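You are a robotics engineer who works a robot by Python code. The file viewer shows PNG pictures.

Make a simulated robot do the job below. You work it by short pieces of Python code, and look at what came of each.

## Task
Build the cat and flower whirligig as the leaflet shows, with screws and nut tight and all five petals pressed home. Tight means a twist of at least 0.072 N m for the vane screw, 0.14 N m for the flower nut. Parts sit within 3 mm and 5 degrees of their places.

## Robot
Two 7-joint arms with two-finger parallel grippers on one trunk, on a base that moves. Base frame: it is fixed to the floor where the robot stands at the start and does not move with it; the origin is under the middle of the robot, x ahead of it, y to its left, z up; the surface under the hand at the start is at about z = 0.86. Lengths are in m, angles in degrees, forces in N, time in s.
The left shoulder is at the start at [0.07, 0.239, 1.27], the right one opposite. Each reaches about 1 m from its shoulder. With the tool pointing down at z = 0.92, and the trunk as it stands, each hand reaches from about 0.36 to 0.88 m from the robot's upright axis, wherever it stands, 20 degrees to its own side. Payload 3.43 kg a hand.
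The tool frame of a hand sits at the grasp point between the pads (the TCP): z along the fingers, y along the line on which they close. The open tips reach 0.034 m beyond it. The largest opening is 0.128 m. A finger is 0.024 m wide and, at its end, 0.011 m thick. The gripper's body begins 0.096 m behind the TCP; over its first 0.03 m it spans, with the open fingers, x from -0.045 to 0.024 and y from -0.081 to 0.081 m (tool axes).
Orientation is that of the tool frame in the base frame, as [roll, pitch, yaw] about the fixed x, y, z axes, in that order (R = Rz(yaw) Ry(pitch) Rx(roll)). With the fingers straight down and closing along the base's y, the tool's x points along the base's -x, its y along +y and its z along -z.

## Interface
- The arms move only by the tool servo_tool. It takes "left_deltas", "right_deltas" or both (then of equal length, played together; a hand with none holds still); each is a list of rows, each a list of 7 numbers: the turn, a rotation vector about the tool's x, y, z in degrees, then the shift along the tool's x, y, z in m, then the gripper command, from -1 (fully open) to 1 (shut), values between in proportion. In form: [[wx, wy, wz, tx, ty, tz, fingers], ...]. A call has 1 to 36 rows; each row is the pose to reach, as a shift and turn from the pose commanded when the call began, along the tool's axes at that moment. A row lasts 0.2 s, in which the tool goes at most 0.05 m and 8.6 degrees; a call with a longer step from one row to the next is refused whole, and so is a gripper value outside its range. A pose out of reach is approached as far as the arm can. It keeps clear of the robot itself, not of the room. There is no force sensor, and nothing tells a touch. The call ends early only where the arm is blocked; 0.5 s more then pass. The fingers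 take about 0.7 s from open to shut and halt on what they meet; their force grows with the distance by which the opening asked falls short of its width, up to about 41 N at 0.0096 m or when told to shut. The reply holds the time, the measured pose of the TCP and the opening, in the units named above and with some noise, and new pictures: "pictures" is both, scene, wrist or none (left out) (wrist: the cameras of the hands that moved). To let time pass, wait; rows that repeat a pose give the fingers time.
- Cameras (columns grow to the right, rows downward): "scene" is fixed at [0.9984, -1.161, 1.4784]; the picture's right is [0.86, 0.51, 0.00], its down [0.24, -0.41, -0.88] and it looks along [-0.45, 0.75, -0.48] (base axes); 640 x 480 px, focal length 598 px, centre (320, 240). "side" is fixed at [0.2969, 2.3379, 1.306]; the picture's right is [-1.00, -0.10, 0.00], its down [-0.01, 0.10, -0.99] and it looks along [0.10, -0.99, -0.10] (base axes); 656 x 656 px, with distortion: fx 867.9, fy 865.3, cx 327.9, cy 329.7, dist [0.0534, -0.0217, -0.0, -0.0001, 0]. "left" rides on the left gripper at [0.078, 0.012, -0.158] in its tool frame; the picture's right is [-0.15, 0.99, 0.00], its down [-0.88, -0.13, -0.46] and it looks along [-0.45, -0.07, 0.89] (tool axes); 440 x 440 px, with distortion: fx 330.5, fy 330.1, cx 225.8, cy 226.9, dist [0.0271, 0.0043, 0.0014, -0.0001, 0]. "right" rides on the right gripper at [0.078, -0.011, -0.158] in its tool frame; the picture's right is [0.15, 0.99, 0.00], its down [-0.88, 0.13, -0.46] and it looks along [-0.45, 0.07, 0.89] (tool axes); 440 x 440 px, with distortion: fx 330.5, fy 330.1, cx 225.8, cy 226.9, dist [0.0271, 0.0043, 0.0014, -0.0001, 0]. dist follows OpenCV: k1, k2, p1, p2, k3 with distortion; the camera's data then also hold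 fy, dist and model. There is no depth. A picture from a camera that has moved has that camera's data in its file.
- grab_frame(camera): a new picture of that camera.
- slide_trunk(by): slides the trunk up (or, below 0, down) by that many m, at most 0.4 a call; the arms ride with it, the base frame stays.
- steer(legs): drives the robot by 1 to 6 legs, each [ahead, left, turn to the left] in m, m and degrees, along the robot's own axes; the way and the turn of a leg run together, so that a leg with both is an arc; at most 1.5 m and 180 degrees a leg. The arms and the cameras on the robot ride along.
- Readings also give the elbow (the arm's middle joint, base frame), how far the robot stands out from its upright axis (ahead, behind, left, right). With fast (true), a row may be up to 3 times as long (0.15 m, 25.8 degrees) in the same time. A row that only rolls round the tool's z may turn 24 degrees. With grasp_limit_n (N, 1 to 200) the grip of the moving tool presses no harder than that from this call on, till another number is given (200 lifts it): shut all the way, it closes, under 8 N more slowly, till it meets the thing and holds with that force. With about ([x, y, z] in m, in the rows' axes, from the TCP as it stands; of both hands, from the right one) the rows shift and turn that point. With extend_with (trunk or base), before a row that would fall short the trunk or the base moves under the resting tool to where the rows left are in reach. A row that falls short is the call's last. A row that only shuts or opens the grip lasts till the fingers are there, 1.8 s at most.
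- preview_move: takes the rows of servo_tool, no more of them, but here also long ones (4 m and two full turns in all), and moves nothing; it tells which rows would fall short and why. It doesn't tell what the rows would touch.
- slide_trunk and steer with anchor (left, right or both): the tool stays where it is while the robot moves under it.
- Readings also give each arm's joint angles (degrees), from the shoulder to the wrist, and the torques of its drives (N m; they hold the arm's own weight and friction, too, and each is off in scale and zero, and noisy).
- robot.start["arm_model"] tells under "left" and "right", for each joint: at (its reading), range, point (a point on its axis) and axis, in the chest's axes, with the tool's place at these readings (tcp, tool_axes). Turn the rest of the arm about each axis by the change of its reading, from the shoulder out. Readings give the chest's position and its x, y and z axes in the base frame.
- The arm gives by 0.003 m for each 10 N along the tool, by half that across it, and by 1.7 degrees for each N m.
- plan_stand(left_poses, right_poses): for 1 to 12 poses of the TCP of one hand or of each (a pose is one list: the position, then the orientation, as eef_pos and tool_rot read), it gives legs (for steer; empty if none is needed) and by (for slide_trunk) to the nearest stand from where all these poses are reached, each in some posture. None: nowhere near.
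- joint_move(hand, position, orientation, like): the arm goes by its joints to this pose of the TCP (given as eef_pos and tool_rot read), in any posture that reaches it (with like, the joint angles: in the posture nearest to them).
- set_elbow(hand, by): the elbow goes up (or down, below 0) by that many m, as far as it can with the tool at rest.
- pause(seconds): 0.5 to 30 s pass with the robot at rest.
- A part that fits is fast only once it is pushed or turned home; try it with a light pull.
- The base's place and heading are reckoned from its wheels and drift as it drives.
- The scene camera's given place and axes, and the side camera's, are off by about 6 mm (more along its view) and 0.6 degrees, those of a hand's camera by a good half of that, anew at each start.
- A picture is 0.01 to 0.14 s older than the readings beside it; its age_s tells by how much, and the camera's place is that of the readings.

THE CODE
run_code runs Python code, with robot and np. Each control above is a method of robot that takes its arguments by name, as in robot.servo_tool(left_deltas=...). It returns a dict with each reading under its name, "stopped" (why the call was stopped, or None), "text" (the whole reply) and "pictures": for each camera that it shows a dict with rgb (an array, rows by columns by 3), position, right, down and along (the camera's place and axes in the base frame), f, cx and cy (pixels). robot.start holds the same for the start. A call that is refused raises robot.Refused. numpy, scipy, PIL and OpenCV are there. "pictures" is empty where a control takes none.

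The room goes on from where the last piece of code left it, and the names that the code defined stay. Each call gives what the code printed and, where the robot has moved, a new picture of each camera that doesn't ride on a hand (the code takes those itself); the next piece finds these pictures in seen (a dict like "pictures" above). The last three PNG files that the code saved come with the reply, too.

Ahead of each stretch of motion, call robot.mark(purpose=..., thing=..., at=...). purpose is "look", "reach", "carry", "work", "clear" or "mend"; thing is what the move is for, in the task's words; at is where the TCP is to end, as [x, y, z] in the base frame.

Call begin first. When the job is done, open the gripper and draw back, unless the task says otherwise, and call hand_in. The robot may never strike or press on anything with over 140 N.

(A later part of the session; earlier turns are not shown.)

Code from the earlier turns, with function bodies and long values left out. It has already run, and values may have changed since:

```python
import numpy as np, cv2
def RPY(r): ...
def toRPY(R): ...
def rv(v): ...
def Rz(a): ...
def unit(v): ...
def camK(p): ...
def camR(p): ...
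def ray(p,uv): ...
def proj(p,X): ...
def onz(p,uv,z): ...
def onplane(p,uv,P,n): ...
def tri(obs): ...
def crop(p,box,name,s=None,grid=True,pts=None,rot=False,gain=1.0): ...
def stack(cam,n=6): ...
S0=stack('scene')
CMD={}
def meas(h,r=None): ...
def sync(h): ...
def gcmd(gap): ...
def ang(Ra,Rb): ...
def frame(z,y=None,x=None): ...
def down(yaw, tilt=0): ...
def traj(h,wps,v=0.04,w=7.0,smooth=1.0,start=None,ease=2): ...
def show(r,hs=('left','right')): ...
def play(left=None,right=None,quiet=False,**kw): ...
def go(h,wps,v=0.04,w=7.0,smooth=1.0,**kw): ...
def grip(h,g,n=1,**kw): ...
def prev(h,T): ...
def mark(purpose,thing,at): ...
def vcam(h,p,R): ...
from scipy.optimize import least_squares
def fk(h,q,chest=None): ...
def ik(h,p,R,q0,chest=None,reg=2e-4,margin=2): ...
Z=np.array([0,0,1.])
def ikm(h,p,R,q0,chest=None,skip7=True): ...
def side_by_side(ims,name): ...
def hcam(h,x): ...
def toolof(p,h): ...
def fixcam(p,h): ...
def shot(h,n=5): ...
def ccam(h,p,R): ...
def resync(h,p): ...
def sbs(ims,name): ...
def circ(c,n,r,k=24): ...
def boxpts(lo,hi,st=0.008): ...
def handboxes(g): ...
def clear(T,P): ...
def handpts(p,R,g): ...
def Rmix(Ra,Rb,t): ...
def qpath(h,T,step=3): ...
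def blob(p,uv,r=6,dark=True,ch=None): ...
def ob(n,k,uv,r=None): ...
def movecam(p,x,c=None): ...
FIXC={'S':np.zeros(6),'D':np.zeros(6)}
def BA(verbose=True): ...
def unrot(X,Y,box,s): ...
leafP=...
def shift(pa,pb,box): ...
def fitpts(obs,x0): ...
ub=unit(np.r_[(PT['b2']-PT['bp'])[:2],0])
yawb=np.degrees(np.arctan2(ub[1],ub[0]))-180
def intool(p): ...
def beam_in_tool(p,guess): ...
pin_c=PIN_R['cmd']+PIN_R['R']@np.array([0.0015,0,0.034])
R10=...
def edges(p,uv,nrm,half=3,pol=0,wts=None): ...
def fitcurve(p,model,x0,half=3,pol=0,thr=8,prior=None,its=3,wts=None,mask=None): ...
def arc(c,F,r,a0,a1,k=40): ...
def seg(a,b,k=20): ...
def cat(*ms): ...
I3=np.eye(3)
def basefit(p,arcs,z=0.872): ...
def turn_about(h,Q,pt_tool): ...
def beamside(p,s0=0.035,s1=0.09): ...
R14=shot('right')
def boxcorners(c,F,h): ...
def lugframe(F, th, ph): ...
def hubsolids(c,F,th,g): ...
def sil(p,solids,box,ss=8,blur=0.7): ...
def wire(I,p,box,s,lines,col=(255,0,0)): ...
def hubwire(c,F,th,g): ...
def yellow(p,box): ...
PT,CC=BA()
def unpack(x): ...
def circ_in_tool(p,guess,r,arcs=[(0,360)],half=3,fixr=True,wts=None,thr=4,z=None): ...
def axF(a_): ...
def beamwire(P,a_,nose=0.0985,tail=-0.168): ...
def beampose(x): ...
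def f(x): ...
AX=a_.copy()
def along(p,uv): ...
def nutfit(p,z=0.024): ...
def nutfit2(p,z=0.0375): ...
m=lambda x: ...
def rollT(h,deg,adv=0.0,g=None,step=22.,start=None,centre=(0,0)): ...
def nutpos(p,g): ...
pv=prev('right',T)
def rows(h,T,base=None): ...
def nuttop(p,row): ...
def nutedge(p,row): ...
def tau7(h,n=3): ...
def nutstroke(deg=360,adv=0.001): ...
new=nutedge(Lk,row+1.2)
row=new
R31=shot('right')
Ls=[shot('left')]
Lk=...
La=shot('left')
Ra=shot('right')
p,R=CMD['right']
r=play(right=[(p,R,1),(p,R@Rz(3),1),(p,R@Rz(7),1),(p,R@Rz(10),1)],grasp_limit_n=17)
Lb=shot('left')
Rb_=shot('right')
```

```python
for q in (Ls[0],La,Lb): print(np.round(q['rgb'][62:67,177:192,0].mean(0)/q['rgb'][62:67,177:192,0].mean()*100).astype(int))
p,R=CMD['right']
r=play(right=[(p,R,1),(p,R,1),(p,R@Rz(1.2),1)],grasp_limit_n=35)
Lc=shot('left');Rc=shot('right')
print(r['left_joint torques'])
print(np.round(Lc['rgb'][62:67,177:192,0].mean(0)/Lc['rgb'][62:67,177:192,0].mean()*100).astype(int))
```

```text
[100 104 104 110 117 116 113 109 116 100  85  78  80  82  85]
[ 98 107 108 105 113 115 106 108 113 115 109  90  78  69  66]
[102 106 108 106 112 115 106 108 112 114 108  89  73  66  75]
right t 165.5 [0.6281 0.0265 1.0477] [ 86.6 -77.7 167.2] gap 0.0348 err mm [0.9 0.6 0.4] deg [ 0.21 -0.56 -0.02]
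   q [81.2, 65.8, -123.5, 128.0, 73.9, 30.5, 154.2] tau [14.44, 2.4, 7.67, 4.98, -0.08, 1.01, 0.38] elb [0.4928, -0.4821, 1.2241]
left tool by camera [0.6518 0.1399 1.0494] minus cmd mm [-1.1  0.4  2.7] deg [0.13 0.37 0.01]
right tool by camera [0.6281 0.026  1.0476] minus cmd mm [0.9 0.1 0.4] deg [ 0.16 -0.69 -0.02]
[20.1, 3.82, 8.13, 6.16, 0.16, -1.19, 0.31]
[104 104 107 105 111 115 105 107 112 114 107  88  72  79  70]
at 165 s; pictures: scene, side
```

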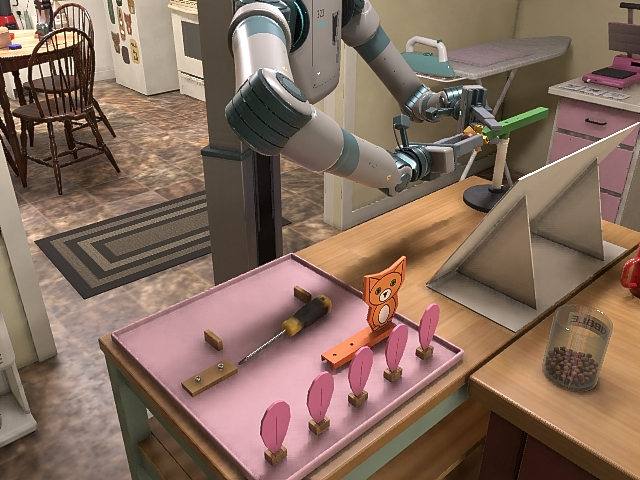

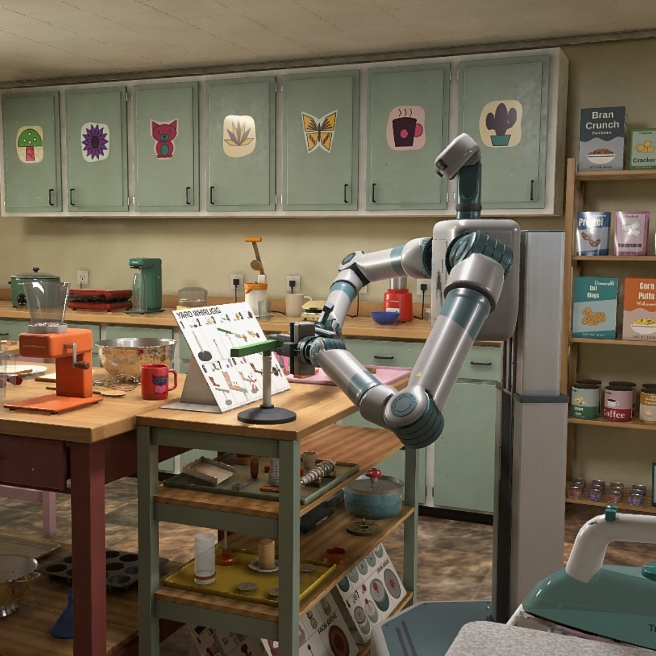

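```python
Sx=movecam(S0,FIXC['S']); uv_=unit(np.r_[(PT['v2']-PT['v1'])[:2],0]); print(uv_,PT['v1'],PT['v2'])
nv=np.array([uv_[1],-uv_[0],0])
for k,uv in dict(ear_r=(403.8,256),ear_l=(365,276),foot_l=(372,328),foot_r=(392,321),side=(364,300)).items():
    X=onplane(Sx,uv,PT['v1'],nv); print(k,np.round([(X-PT['v1'])@uv_*1e3,X[2]*1e3],1))
for uv in [(321,355),(333,364.3),(396,325)]:
    X=onz(Sx,uv,PT['v1'][2]); print(np.round([(X-PT['v1'])@uv_*1e3,(X-PT['v1'])@nv*1e3],1))
yawv=np.degrees(np.arctan2(uv_[1],uv_[0]))-180
gv=PT['v1']+0.012*uv_
p0,R0_=CMD['right']
mark('clear','flower nut',p0+AX*0.07)
```

```text
[0.2912 0.9567 0.    ] [ 0.6411 -0.5409  0.8832] [ 0.6518 -0.5058  0.8838]
ear_r [148.7 998.3]
ear_l [ 61.4 997.7]
foot_l [ 83.  891.2]
foot_r [131.2 881.2]
side [ 61.5 954.7]
[-15.5 -12.1]
[-16.6  15.6]
[125.8  13.4]
at 165 s; pictures: none, as the robot has not moved
```

```python
grip('right',gcmd(0.048),quiet=True)
p0,R0_=CMD['right']
T1=rollT('right',-345,-0.15,step=23)
pv_=np.r_[gv[:2],1.0]; Rv=down(yawv)
T2=traj('right',[(np.array([0.585,-0.36,1.12]),Rmix(T1[-1][1],Rv,0.6),None),(pv_+[0,0,0.06],Rv,gcmd(0.045)),(pv_,Rv,None,0.7)],v=0.04,w=7.5,smooth=1.0,start=T1[-1][:2])
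catP=np.vstack([PT['v1']+uv_*s+Z*z for s in np.arange(0.06,0.151,0.008) for z in np.arange(0,0.117,0.008)])
petP=np.vstack([np.array([x,y,z])+ub*s for x,y in [(0.672,-0.735),(0.693,-0.661),(0.713,-0.59),(0.734,-0.518),(0.755,-0.446)] for s in (-.02,0,.02) for z in np.arange(0.88,0.975,0.01)])
print(len(T1),len(T2),clear(T1+T2,catP),clear(T1+T2,petP),clear(T1+T2,leafP))
r=play(right=T1)
pv=prev('right',T2)
if 'every row' in pv['text'] and clear(T2,catP)[0]>0.02:
    mark('reach','cat vane',pv_)
    r=play(right=T2); R32=shot('right'); L29=shot('left')
    crop(R32,(0,0,440,330),'a.png',s=3)
    crop(L29,(145,20,285,160),'b.png',s=6)
```

```text
17 18 (np.float64(0.041), 30, 'f1') (np.float64(0.0472), 34, 'f1') (np.float64(0.0931), 9, 'cam')
Traceback (most recent call last):
  File "code56", line 10, in <module>
    r=play(right=T1)
Refused: row 2 steps farther than a row can; nothing moved
at 166 s; pictures: scene, side
```

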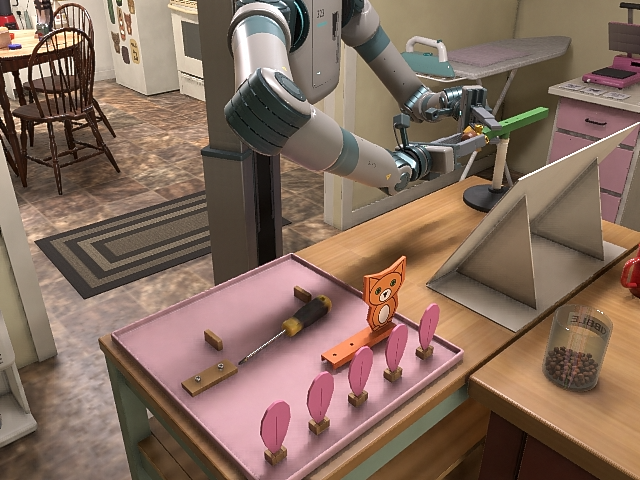

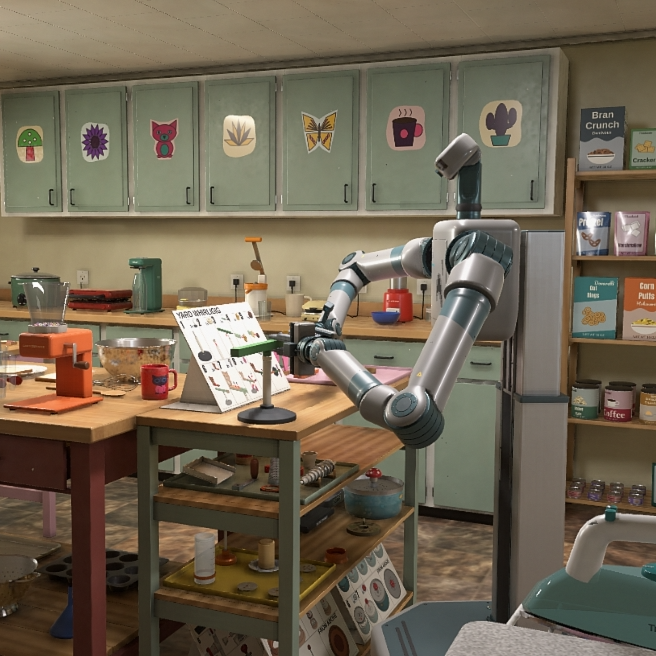

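```python
p0,R0_=CMD['right']
Ta=traj('right',[(p0-R0_[:,2]*0.13,R0_@Rz(-32),None)],v=0.033,w=8,smooth=0.6)
Tb=rollT('right',-280,0,step=23,start=Ta[-1][:2])
T1=Ta+Tb
T2=traj('right',[(np.array([0.585,-0.35,1.12]),Rmix(T1[-1][1],Rv,0.6),None),(pv_+[0,0,0.06],Rv,gcmd(0.045)),(pv_,Rv,None,0.7)],v=0.04,w=7.5,smooth=1.0,start=T1[-1][:2])
print(len(T1),len(T2),clear(T1+T2,catP),clear(T1+T2,petP),clear(T1+T2,leafP))
mark('clear','flower nut',T1[-1][0])
r=play(right=T1)
pv=prev('right',T2)
if 'every row' in pv['text'] and clear(T2,catP)[0]>0.02:
    mark('reach','cat vane',pv_)
    r=play(right=T2); R32=shot('right'); L29=shot('left')
    crop(R32,(0,0,440,330),'a.png',s=3)
    crop(L29,(145,20,285,160),'b.png',s=6)
```

```text
21 18 (np.float64(0.0405), 34, 'f1') (np.float64(0.0472), 38, 'f1') (np.float64(0.0935), 16, 'cam')
right t 170.8 [ 0.5913 -0.0981  1.0456] [-89.2 -53.9 -16.7] gap 0.0479 err mm [ 0.2  0.9 -0.8] deg [ 0.07 -0.13  0.06]
   q [55.1, 85.9, -96.9, 126.0, 32.5, 34.7, -120.4] tau [7.76, 10.6, 7.43, 3.64, 0.09, 1.16, 0.01] elb [0.3528, -0.5498, 1.2347]
every row is in reach
right t 174.8 [ 0.6455 -0.528   0.9999] [179.9  -0.2  73. ] gap 0.0455 err mm [ 0.9  1.5 -0.1] deg [ 0.16 -0.15 -0.07]
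   q [45.8, 95.3, -55.4, 95.7, -87.1, 79.9, -61.7] tau [7.48, 19.15, 9.92, 0.18, -0.23, -0.11, 0.03] elb [0.3093, -0.5609, 1.2937]
right tool by camera [ 0.6446 -0.5293  1.0006] minus cmd mm [0.  0.2 0.6] deg [ 0.22 -0.06 -0.04]
left tool by camera [0.6519 0.1396 1.0485] minus cmd mm [-1.1  0.2  1.8] deg [0.02 0.07 0.01]
at 175 s; pictures: scene, side, a.png, b.png
```

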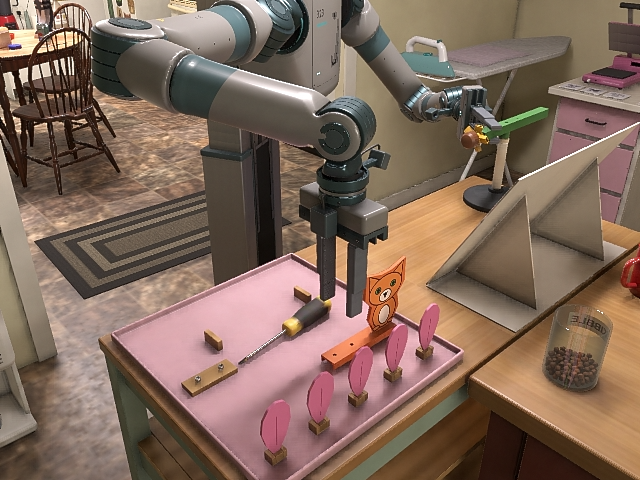

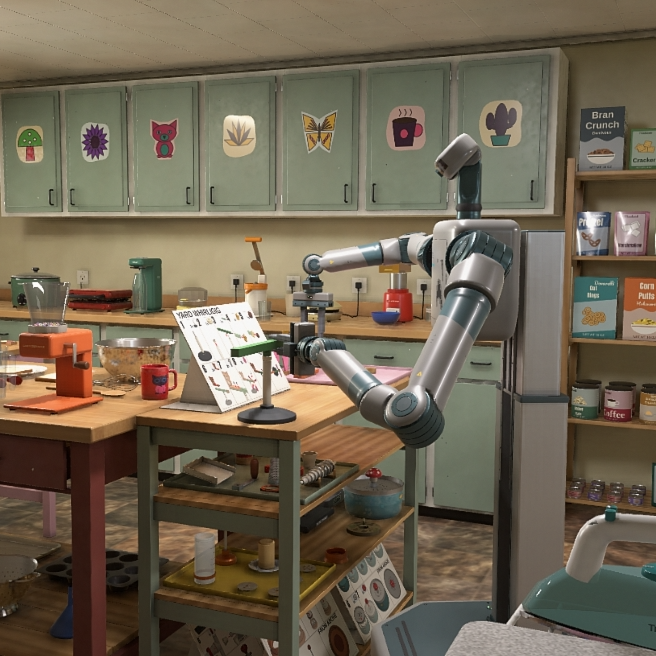

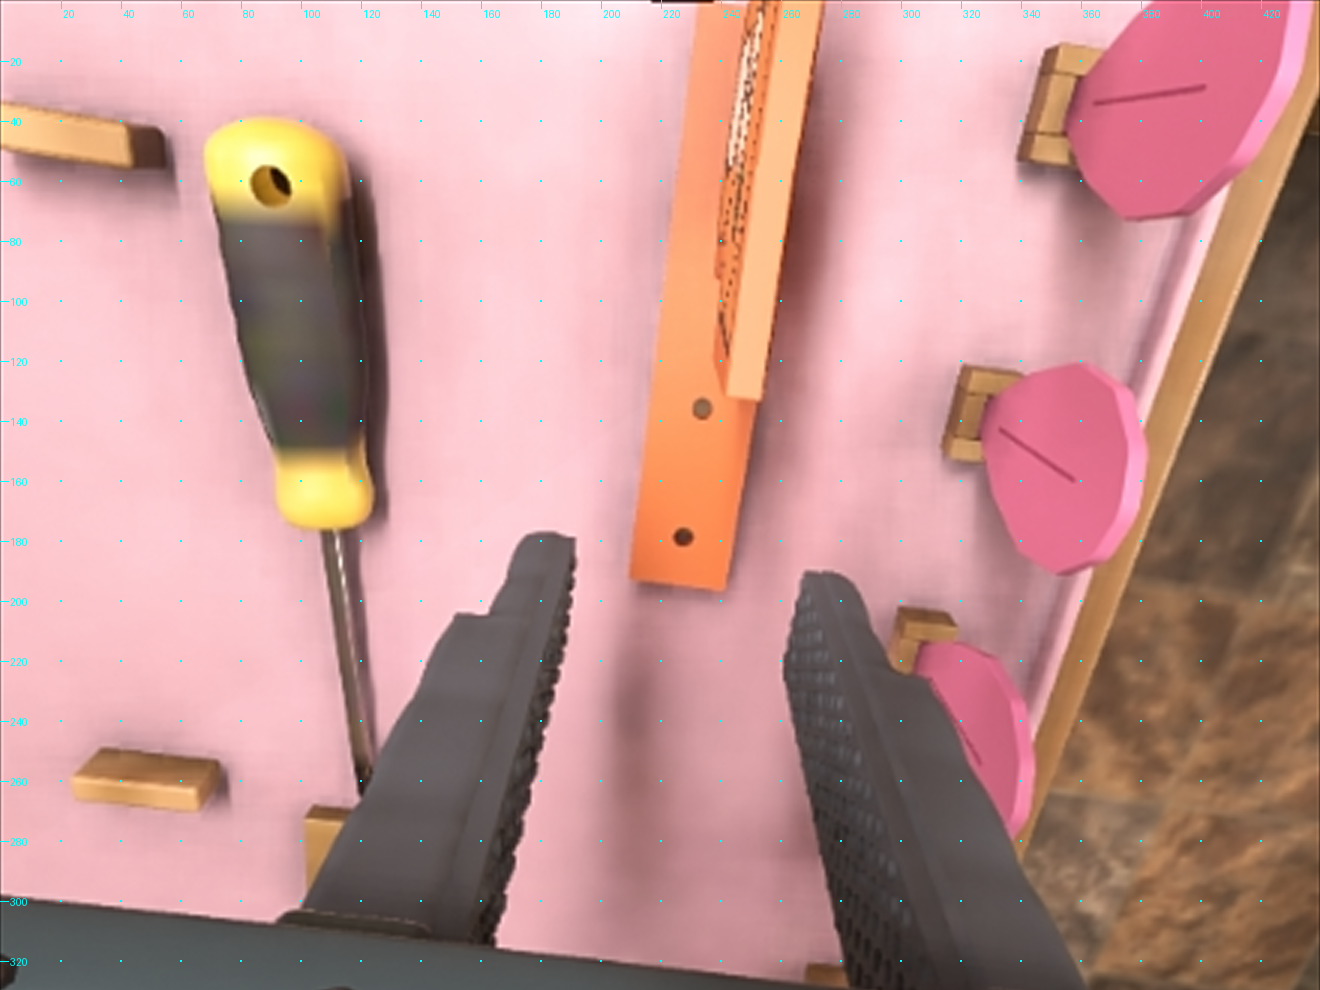

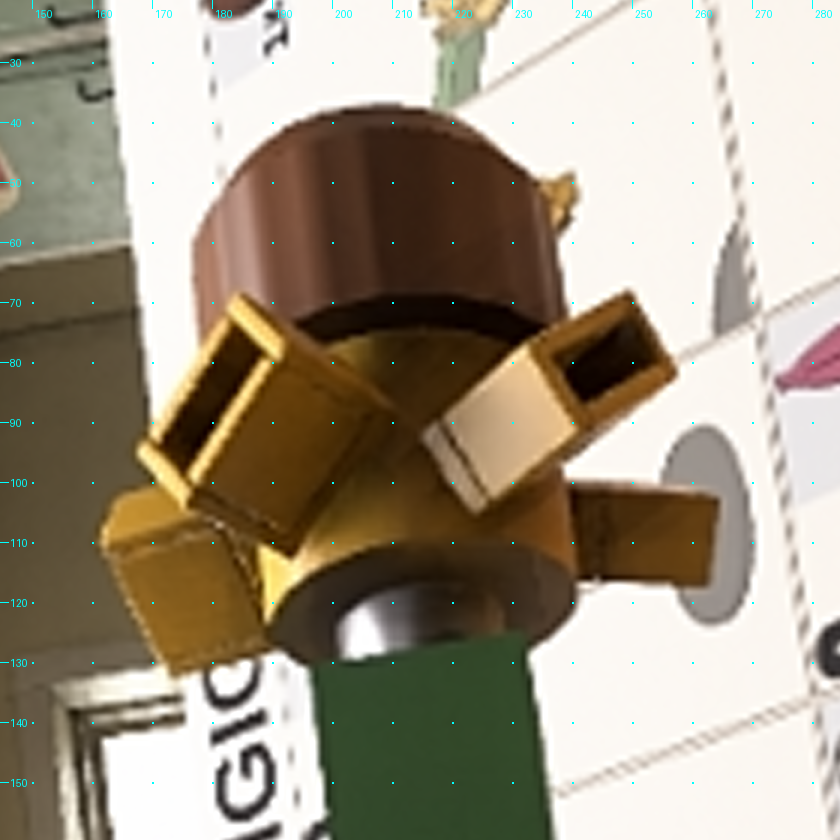

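```python
c1,d1=blob(R32,(227.3,178.5),6);c2,d2=blob(R32,(233.8,135.7),6); print(c1,d1,c2,d2)
for z in (0.881,0.8832):
    A1,A2=onz(R32,c1,z),onz(R32,c2,z); print(A1,A2,np.linalg.norm(A2-A1))
A1,A2=onz(R32,c1,0.882),onz(R32,c2,0.882)
uv_=unit(A2-A1); yawv=np.degrees(np.arctan2(uv_[1],uv_[0]))-180; print(yawv)
gv=A1+0.012*uv_+CMD['right'][0]-R32['tp']; gv[2]=0.9035
mark('reach','cat vane',gv)
r=go('right',[(gv+[0,0,0.03],down(yawv),gcmd(0.042)),(gv,None,None,0.6)],v=0.025,smooth=0.6)
r=grip('right',1,grasp_limit_n=25)
R33=shot('right')
crop(R33,(150,80,310,300),'a.png',s=5)
```

```text
[227.2782 178.6044] 6.194975751487126 [233.6013 135.9131] 6.796155954839905
[ 0.6432 -0.5423  0.881 ] [ 0.6536 -0.5069  0.881 ] 0.03682306659697292
[ 0.6433 -0.5415  0.8832] [ 0.6536 -0.5065  0.8832] 0.0365294347586121
-106.41702755004643
right t 176.8 [ 0.6487 -0.5294  0.9029] [-179.9   -0.2   73.4] gap 0.0427 err mm [ 2.1  1.2 -0.6] deg [ 0.22  0.04 -0.18]
   q [39.3, 90.8, -61.0, 91.6, -89.7, 68.1, -62.7] tau [8.63, 21.35, 9.38, 0.14, -0.16, -0.04, -0.05] elb [0.3277, -0.5583, 1.2641]
right t 177.7 [ 0.6485 -0.5296  0.9031] [-179.9   -0.1   73.4] gap 0.0285 err mm [ 1.9  1.  -0.4] deg [ 0.12  0.07 -0.18]
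   q [39.3, 90.8, -61.0, 91.6, -89.8, 68.2, -62.7] tau [8.71, 19.75, 9.73, 0.15, -0.18, 0.03, -0.02] elb [0.3277, -0.5583, 1.2641]
right tool by camera [ 0.6473 -0.5307  0.9024] minus cmd mm [ 0.7 -0.2 -1.1] deg [0.36 0.03 0.04]
at 178 s; pictures: scene, side, a.png
```

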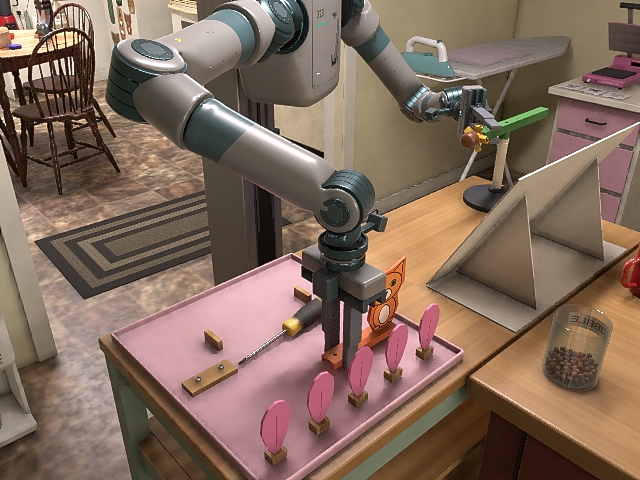

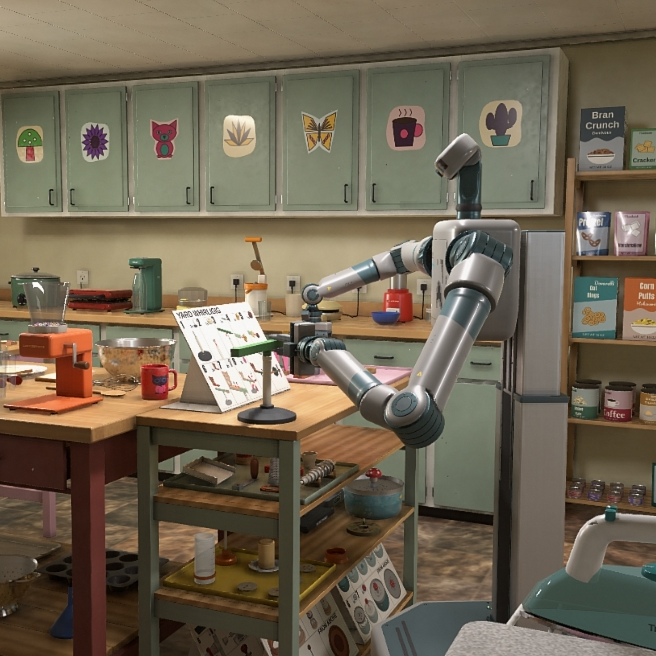

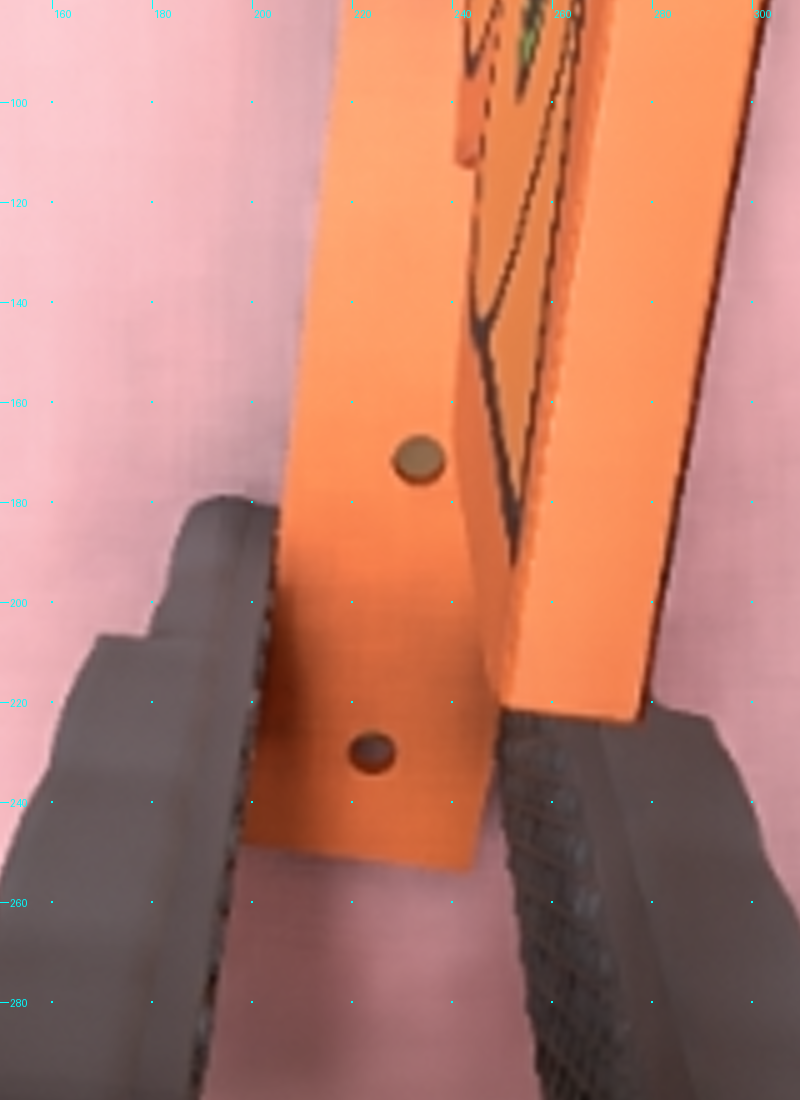

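```python
def vane_in_tool(p,guess,z=None):
    uvs=[blob(p,g,8,ch=0)[0] for g in guess]; t=intool(p)
    def f(x):
        d=Rz(x[3])@np.array([1.,0,0]); return np.r_[np.concatenate([proj(t,x[:3]+s*d)[0]-uv for s,uv in zip((0,.0368),uvs)]),[] if z is None else [(x[2]-z)*1e4]]
    s=least_squares(f,[-.012,0,.02,0]); return s.x,np.round(s.fun,2),uvs
vt,e,uvs=vane_in_tool(R33,[(224,230),(233.3,171.5)]);print(vt,e,uvs)
Rvp=down(yawb)
pvp=pin_c+ub*(0.0445-vt[0]); pvp[2]=1.106
p0=CMD['right'][0].copy()
T=traj('right',[(p0+[0,0,0.12],None,None,0.6),(np.array([0.62,-0.18,1.16]),Rvp,None),(pvp-ub*0.03+[0,0,0.075],Rvp,None),(pvp+[0,0,0.03],None,None,0.6),(pvp,Rvp,None,0.5)],v=0.04,smooth=1.2)
LH=handpts(*CMD['left'],gcmd(0.02))
vaneT=np.vstack([boxpts([-.028,-.015,.02],[.115,.015,.037]),boxpts([.048,-.003,-.096],[.137,.003,.02])])
from scipy.spatial import cKDTree
def clearobj(T,O,P):
    k=cKDTree(P); return min((round(k.query(O@R.T+p)[0].min(),4),i) for i,(p,R,g) in enumerate(T))
print(len(T),clear(T,leafP),clear(T,LH),clearobj(T,vaneT,LH),clearobj(T,vaneT,leafP),clearobj(T,vaneT,petP))
pv=prev('right',T)
if 'every row' in pv['text'] and clearobj(T,vaneT,LH)[0]>0.012:
    mark('carry','cat vane',pvp)
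    r=play(right=T); R34=shot('right'); L30=shot('left'); D3=stack('side'); S4=stack('scene')
    crop(R34,(150,100,310,330),'a.png',s=5)
    crop(D3,(215,305,295,375),'b.png',s=12)
    crop(S4,(470,70,570,150),'c.png',s=10)
```

```text
[-0.0132 -0.0001  0.0211 -0.1054] [ 0.  0.  0. -0.] [array([223.8144, 230.0586]), array([233.3735, 171.733 ])]
32 (np.float64(0.1315), 11, 'body') (np.float64(0.0397), 28, 'f2b') (np.float64(0.0448), 27) (np.float64(0.0816), 9) (np.float64(0.0651), 3)
every row is in reach
right t 185.2 [0.6905 0.2403 1.1086] [-179.9   -0.1   73.6] gap 0.0285 err mm [ 0.1 -0.6  2.6] deg [ 0.12  0.07 -0.14]
   q [95.5, 8.4, -86.3, 88.8, -84.8, 94.4, 17.1] tau [27.98, 0.36, 10.42, 0.3, -0.3, -0.16, 0.13] elb [0.6571, -0.0964, 1.3153]
right tool by camera [0.6889 0.2418 1.1073] minus cmd mm [-1.5  0.9  1.3] deg [ 0.28  0.19 -0.18]
left tool by camera [0.6524 0.141  1.0487] minus cmd mm [-0.6  1.6  1.9] deg [-0.06  0.14 -0.17]
at 185 s; pictures: scene, side, a.png, b.png, c.png
```

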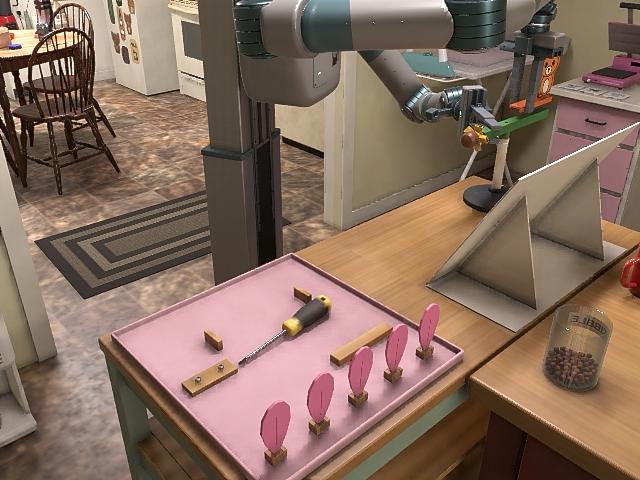

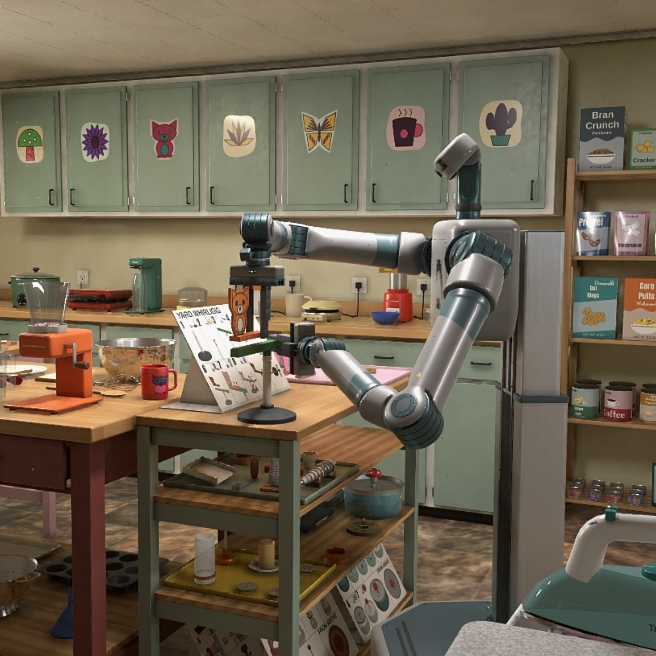

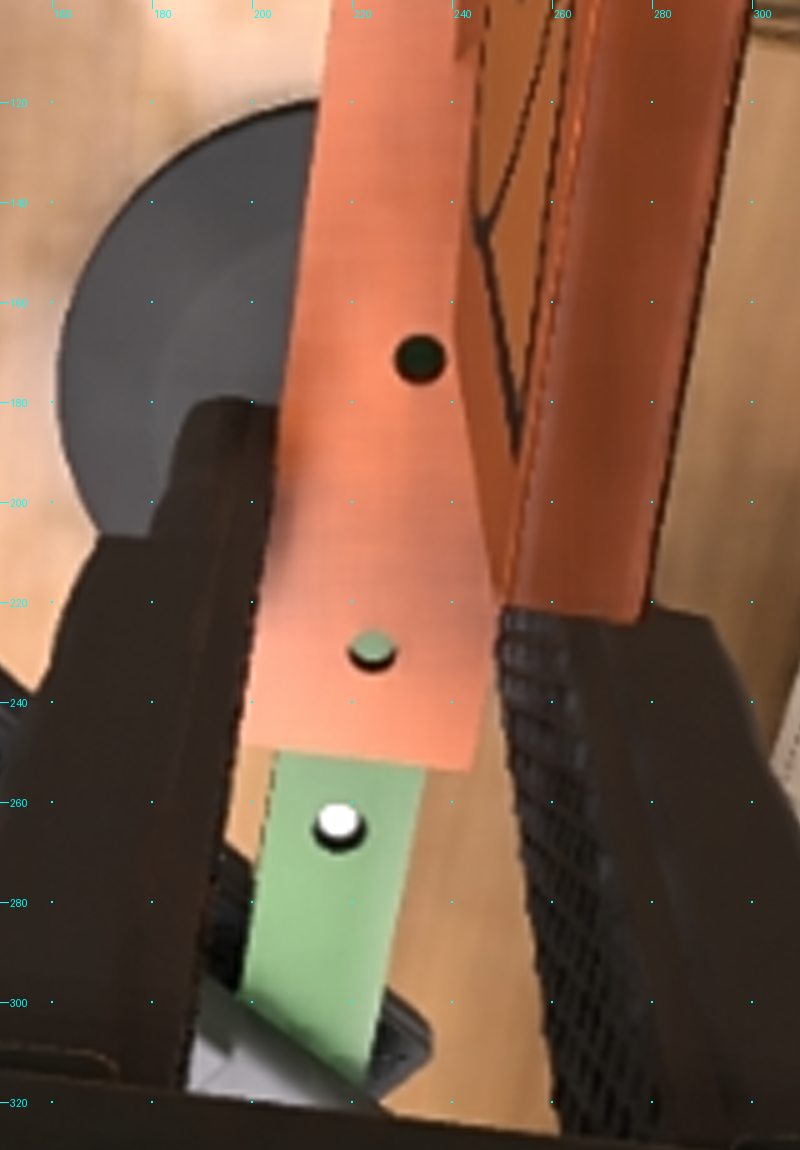

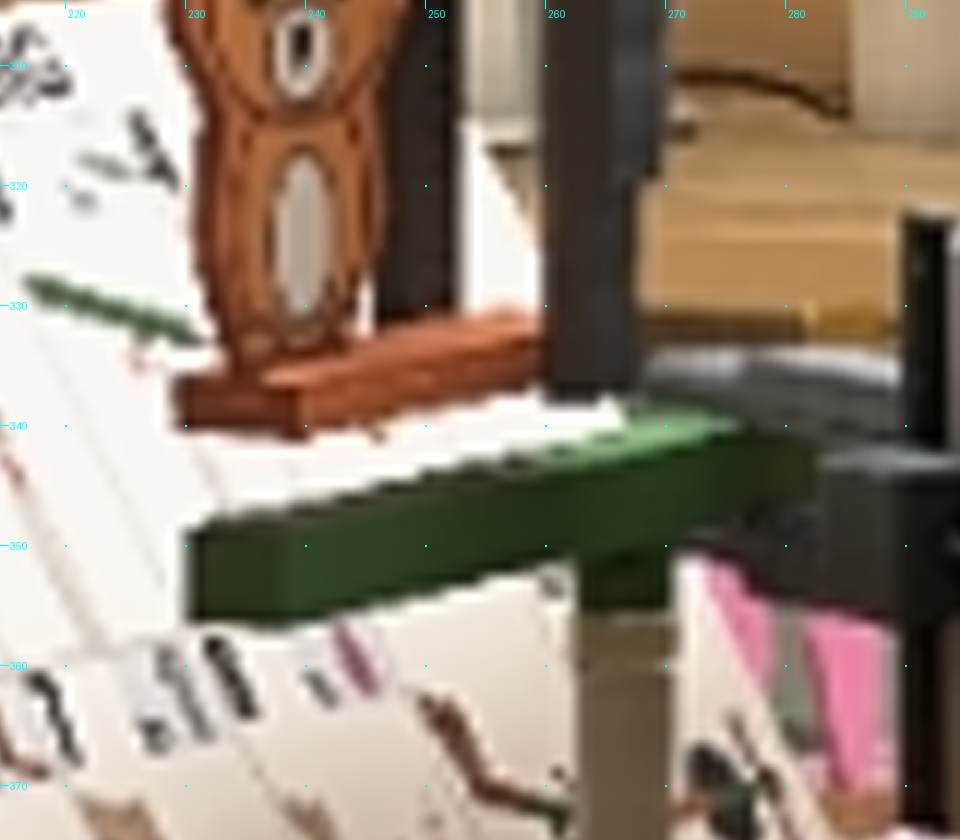

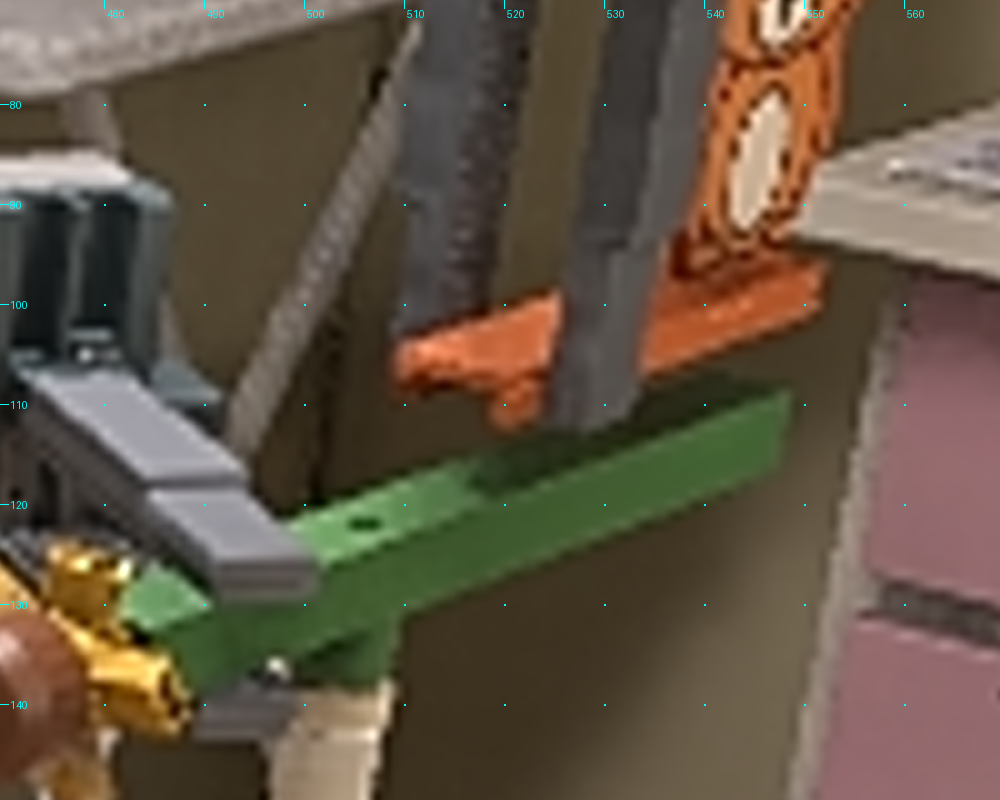

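```python
def beamtop(p,z0,xs,w=None,xp=None,rh=0.004):
    t=intool(p)
    def m(x):
        d=Rz(x[2])@np.array([1.,0,0]); n=np.array([-d[1],d[0],0]); z=x[3] if w else z0; W=w or x[3]; c=np.array([x[0],x[1],z])
        return cat(seg(c+d*xs[0]+n*W/2,c+d*xs[1]+n*W/2,25),seg(c+d*xs[0]-n*W/2,c+d*xs[1]-n*W/2,25),arc(c,I3,x[4],100,260,14),arc(c,I3,x[4],-100,100,8))
    x,e,res=fitcurve(t,m,[xp,0,0,z0 if w else 0.0224,rh],half=3,thr=3); return x,e,res
x9,e9,res=beamtop(R10,0.011,(-0.04,-0.005),xp=-0.022); print('R10',x9,res)
x14,e14,res=beamtop(R14,0.011,(-0.02,0.06),w=x9[3],xp=-0.022); print('R14',x14,res)
print(beam_in_tool(R14,[(221.7,251.5),(233.5,180),(245.7,106.7)])[0])
x34,e34,res=beamtop(R34,0.05,(-0.03,0.008),w=x9[3],xp=-0.058); print('R34',x34,res)
print(vane_in_tool(R34,[(224,230),(233.3,171.5)])[0])
sbs([crop(R34,(185,235,250,320),None,s=10,pts=e34),crop(R14,(185,160,260,320),None,s=6,pts=e14)],'a.png')
crop(R34,(150,0,310,120),'b.png',s=6)
```

```text
R10 [-0.0222  0.0001 -2.0598  0.0198  0.004 ] 0.2531945193206927
R14 [-0.0121 -0.0007  0.164  -0.007   0.0036] 0.11192188853659575
[-0.0221  0.0008  0.0075 -0.0492 -0.2906]
R34 [-0.0428 -0.0002 -0.1303  0.0268  0.0036] 0.18695038965666277
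[-0.012  -0.0001  0.0181 -0.3129]
at 185 s; pictures: a.png, b.png
```

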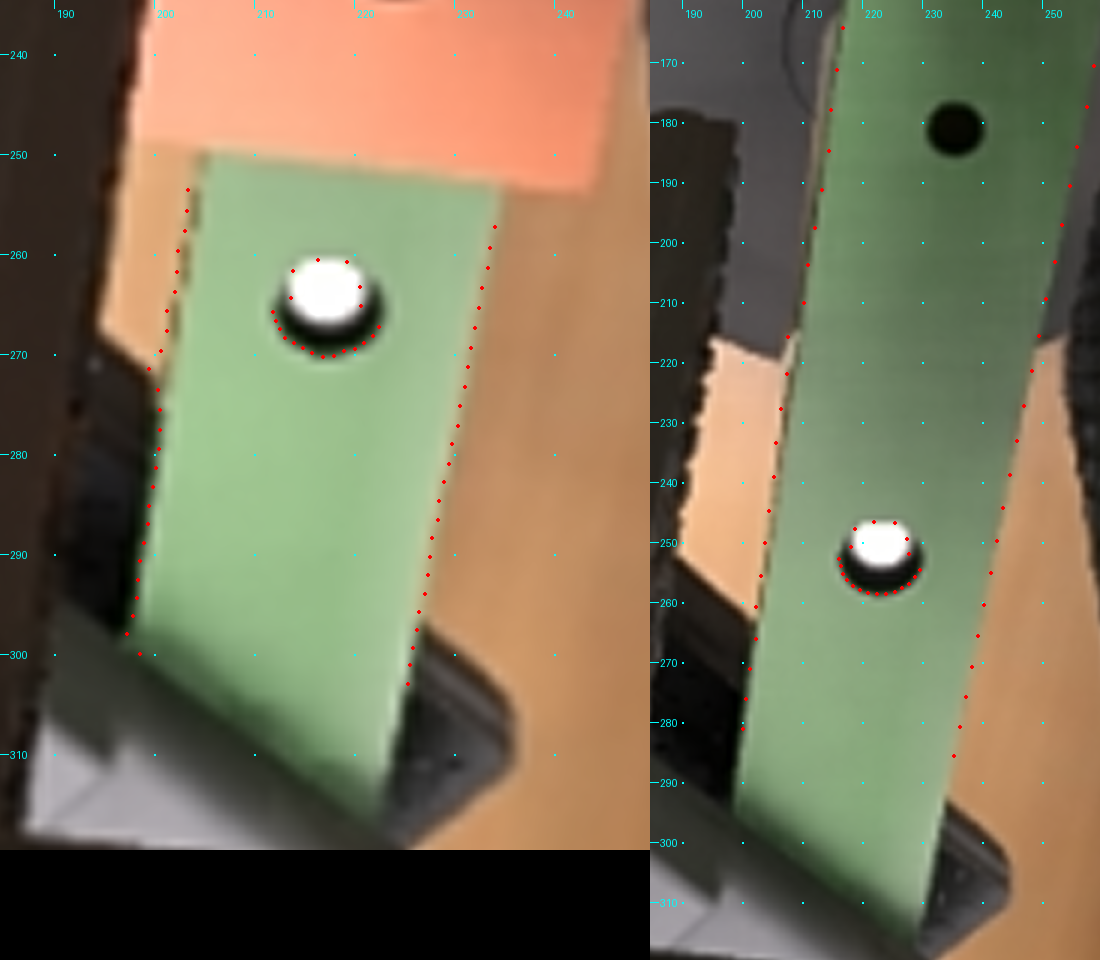

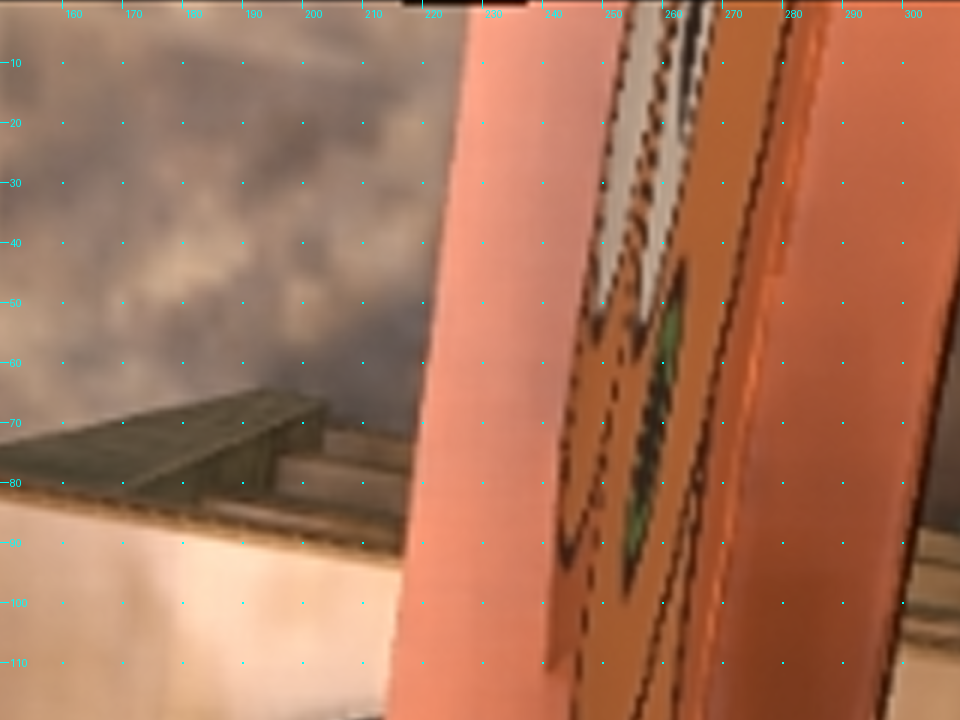

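```python
def linefit(p,z,y0,xs,wts,half=3,k=40):
    t=intool(p); xm=np.mean(xs)
    m=lambda x:seg([xs[0],x[0]+x[1]*(xs[0]-xm),z],[xs[1],x[0]+x[1]*(xs[1]-xm),z],k)
    x,e,res=fitcurve(t,m,[y0,0],half=half,wts=wts,thr=2); return round(x[0]*1e3,2),round(np.degrees(x[1]),2),round(res,2),e
G=[-1,1,0]
print('R14 +y',linefit(R14,0.0115,0.012,(-0.04,0.08),G)[:3],'-y',linefit(R14,0.0115,-0.0105,(-0.04,0.08),G)[:3])
for z in (0.048,0.05,0.052):
    print(z,'+y',linefit(R34,z,0.011,(-0.105,-0.05),G)[:3],'-y',linefit(R34,z,-0.0112,(-0.09,-0.05),G)[:3],'hole',onplane(intool(R34),(217.3,265.3),[0,0,z],[0,0,1]))
print('vane -y R33',linefit(R33,0.0211,-0.0148,(0.02,0.09),[0,0,1])[:3],'R34',linefit(R34,0.0211,-0.0148,(0.02,0.09),[1,-1,0])[:3])
g=D3['rgb'].mean(2)
for rws in [(337,340),(350,356)]:
    print(np.round(D3['rgb'][rws[0]:rws[1],226:244].mean(0).T).astype(int))
```

```text
R14 +y (np.float64(12.0), np.float64(0.12), np.float64(0.1)) -y (np.float64(-10.21), np.float64(0.02), np.float64(0.1))
0.048 +y (np.float64(12.14), np.float64(0.17), np.float64(0.09)) -y (np.float64(-9.67), np.float64(0.51), np.float64(0.02)) hole [-0.0565  0.0013  0.048 ]
0.05 +y (np.float64(12.39), np.float64(0.19), np.float64(0.07)) -y (np.float64(-9.62), np.float64(0.49), np.float64(0.02)) hole [-0.0578  0.0014  0.05  ]
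0.052 +y (np.float64(12.64), np.float64(0.22), np.float64(0.09)) -y (np.float64(-9.58), np.float64(0.45), np.float64(0.01)) hole [-0.0592  0.0015  0.052 ]
vane -y R33 (np.float64(-14.71), np.float64(-0.45), np.float64(0.2)) R34 (np.float64(-14.83), np.float64(-0.22), np.float64(0.09))
[[250 252 253 153  85  93  97  98 102 105 106 100 100 103 150 149 150 148]
 [247 247 242 129  48  49  50  49  52  54  53  46  45  42  83  78  78  77]
 [244 244 237 120  35  34  32  31  34  34  33  25  22  17  54  47  47  46]]
[[247 244 244 246 137  41  45  45  45  45  44  42  46  51  50  49  49  49]
 [245 242 241 246 139  47  52  53  53  53  54  54  59  67  66  66  65  64]
 [239 236 236 238 128  30  33  32  31  31  30  30  34  41  41  40  39  39]]
at 185 s; pictures: none, as the robot has not moved
```

```python
p,R=CMD['right']
R2=R@Rz(0.3); c=np.array([-0.0132,0,0.021])
p2=p+R@(c+[-0.0001,0.0016,0.016])-R2@c
mark('carry','cat vane',p2)
r=go('right',[(p2,R2,None)],v=0.008,smooth=0.5)
R35=shot('right'); D4=stack('side')
z=0.034
print(z,'+y',linefit(R35,z,0.011,(-0.09,-0.04),G)[:3],'-y',linefit(R35,z,-0.0112,(-0.08,-0.04),G)[:3])
sbs([crop(R35,(185,215,255,320),None,s=9),crop(D4,(215,315,295,375),None,s=12)],'a.png')
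```

```text
right t 186.5 [0.6924 0.2401 1.091 ] [-179.9   -0.1   73.6] gap 0.0285 err mm [ 0.4 -0.2  1. ] deg [0.12 0.07 0.16]
   q [94.3, 8.7, -87.1, 89.0, -85.9, 93.4, 16.9] tau [27.75, 0.29, 9.97, -0.39, -0.29, -0.01, 0.01] elb [0.6589, -0.1007, 1.3096]
right tool by camera [0.6919 0.2393 1.092 ] minus cmd mm [-0.1 -1.   2. ] deg [0.23 0.01 0.08]
0.034 +y (np.float64(9.72), np.float64(0.19), np.float64(0.09)) -y (np.float64(-12.2), np.float64(0.65), np.float64(0.0))
at 187 s; pictures: scene, side, a.png
```

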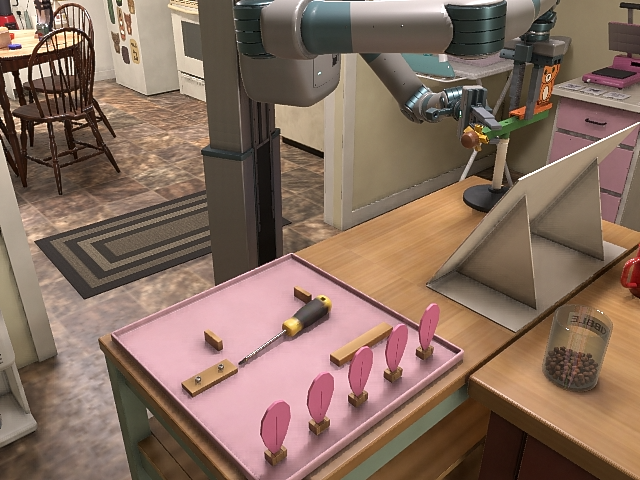

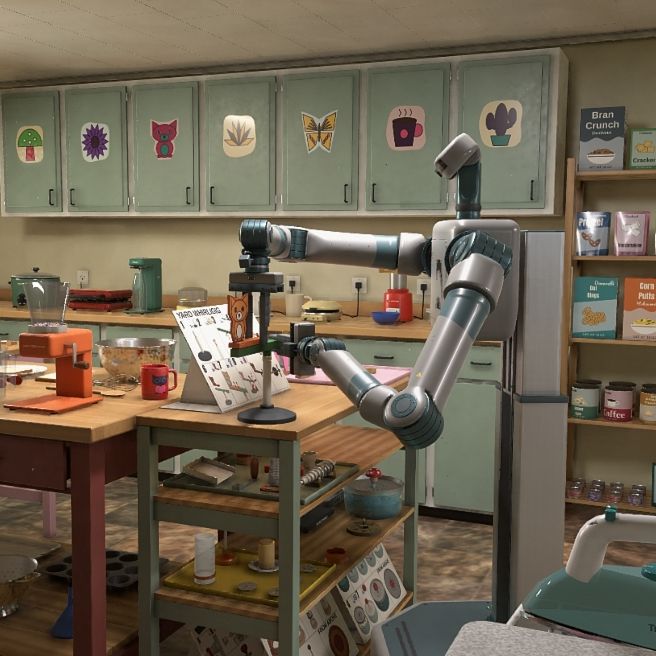

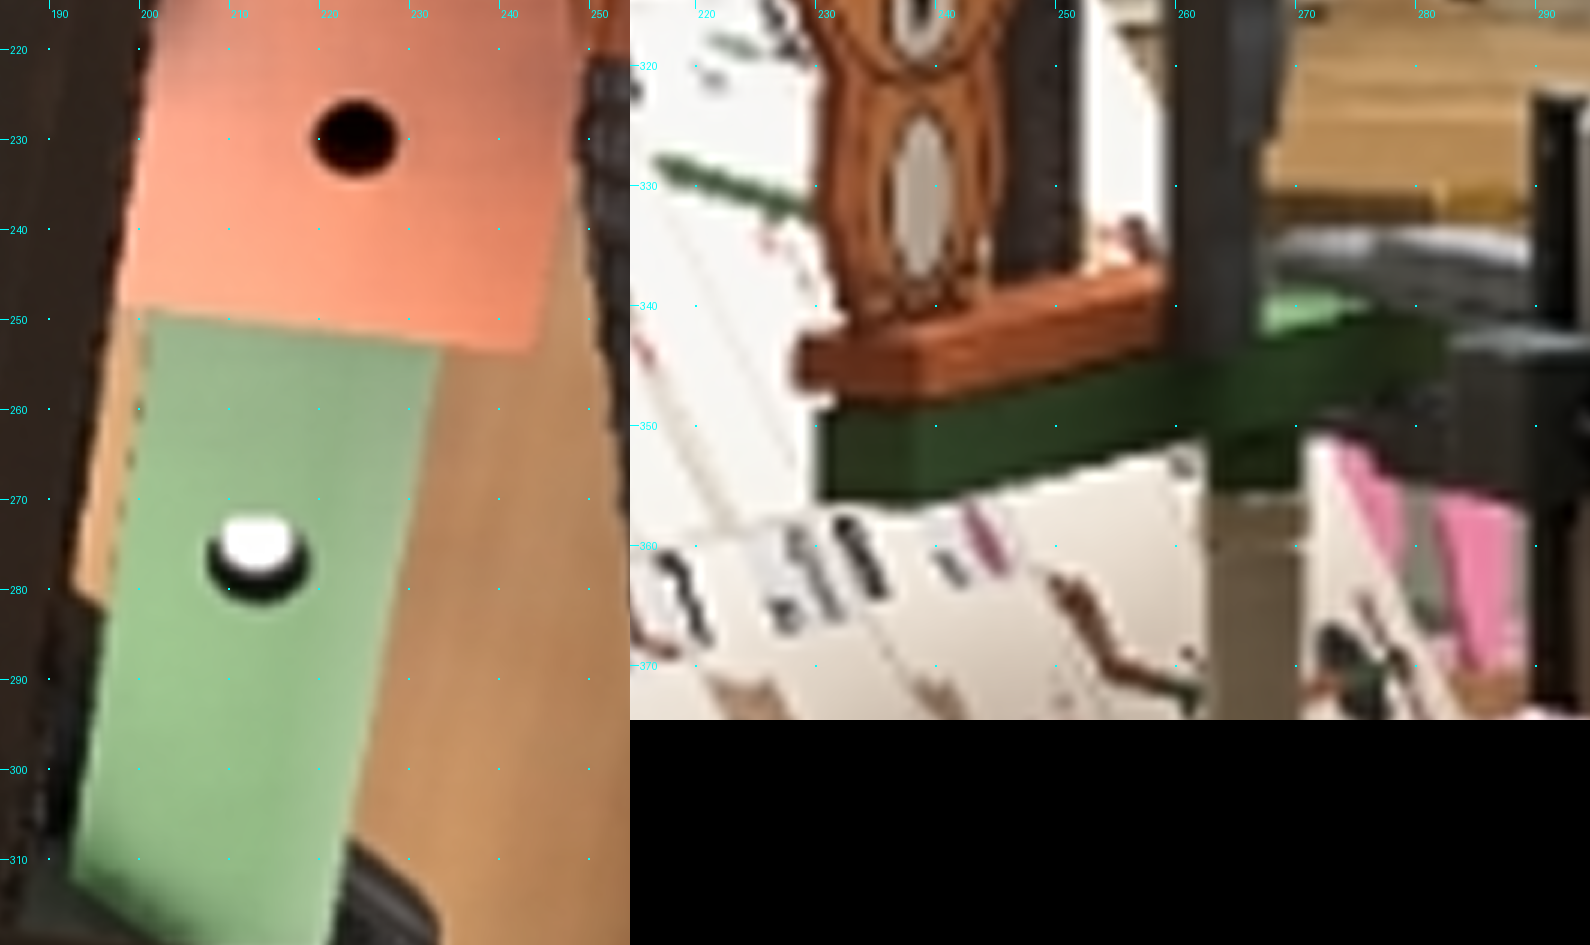

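```python
hp=onplane(intool(R35),(213.4,276.8),[0,0,0.034],[0,0,1]); print(hp)
p,R=CMD['right']
R2=R@Rz(0.3); c=np.array([0.11,0,0.021])
dx=hp[0]+0.0445-vt[0]; print(dx)
p2=p+R@(c+[dx*0.7,0,0.002])-R2@c
p3=p2+R@[0,0,0.0065]
mark('carry','cat vane',p3)
r=go('right',[(p2,R2,None),(p3,None,None)],v=0.003,smooth=0.4)
R36=shot('right'); D5=stack('side')
z=0.0255
print(z,'+y',linefit(R36,z,0.011,(-0.085,-0.035),G)[:3],'-y',linefit(R36,z,-0.0112,(-0.075,-0.035),G)[:3])
print('vane -y',linefit(R36,0.0211,-0.0148,(0.02,0.09),[1,-1,0])[:3],blob(R36,(233.3,171.5),8,ch=0),blob(R36,(224,230),8,ch=0))
sbs([crop(R36,(185,215,255,320),None,s=9),crop(D5,(215,315,295,375),None,s=12)],'a.png')
```

```text
[-0.0572 -0.0011  0.034 ]
0.000494904592529417
right t 187.7 [0.6934 0.2403 1.0879] [179.9  -0.3  73.2] gap 0.0285 err mm [ 1.9 -0.5  6.4] deg [ 0.26 -0.18  0.06]
   q [94.1, 8.6, -87.3, 88.9, -86.4, 93.2, 17.3] tau [22.82, -0.94, 6.92, 0.86, 0.09, -0.13, 0.06] elb [0.658, -0.0995, 1.3047]
right tool by camera [0.6922 0.2412 1.0875] minus cmd mm [0.7 0.4 6. ] deg [ 0.18 -0.14  0.14]
0.0255 +y (np.float64(9.22), np.float64(-0.26), np.float64(0.03)) -y (np.float64(-12.02), np.float64(0.16), np.float64(0.1))
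vane -y (np.float64(-14.68), np.float64(-0.14), np.float64(0.1)) (array([233.7384, 171.3207]), np.float64(9.848218016933604)) (array([224.1383, 229.9048]), np.float64(8.657031884952866))
at 188 s; pictures: scene, side, a.png
```

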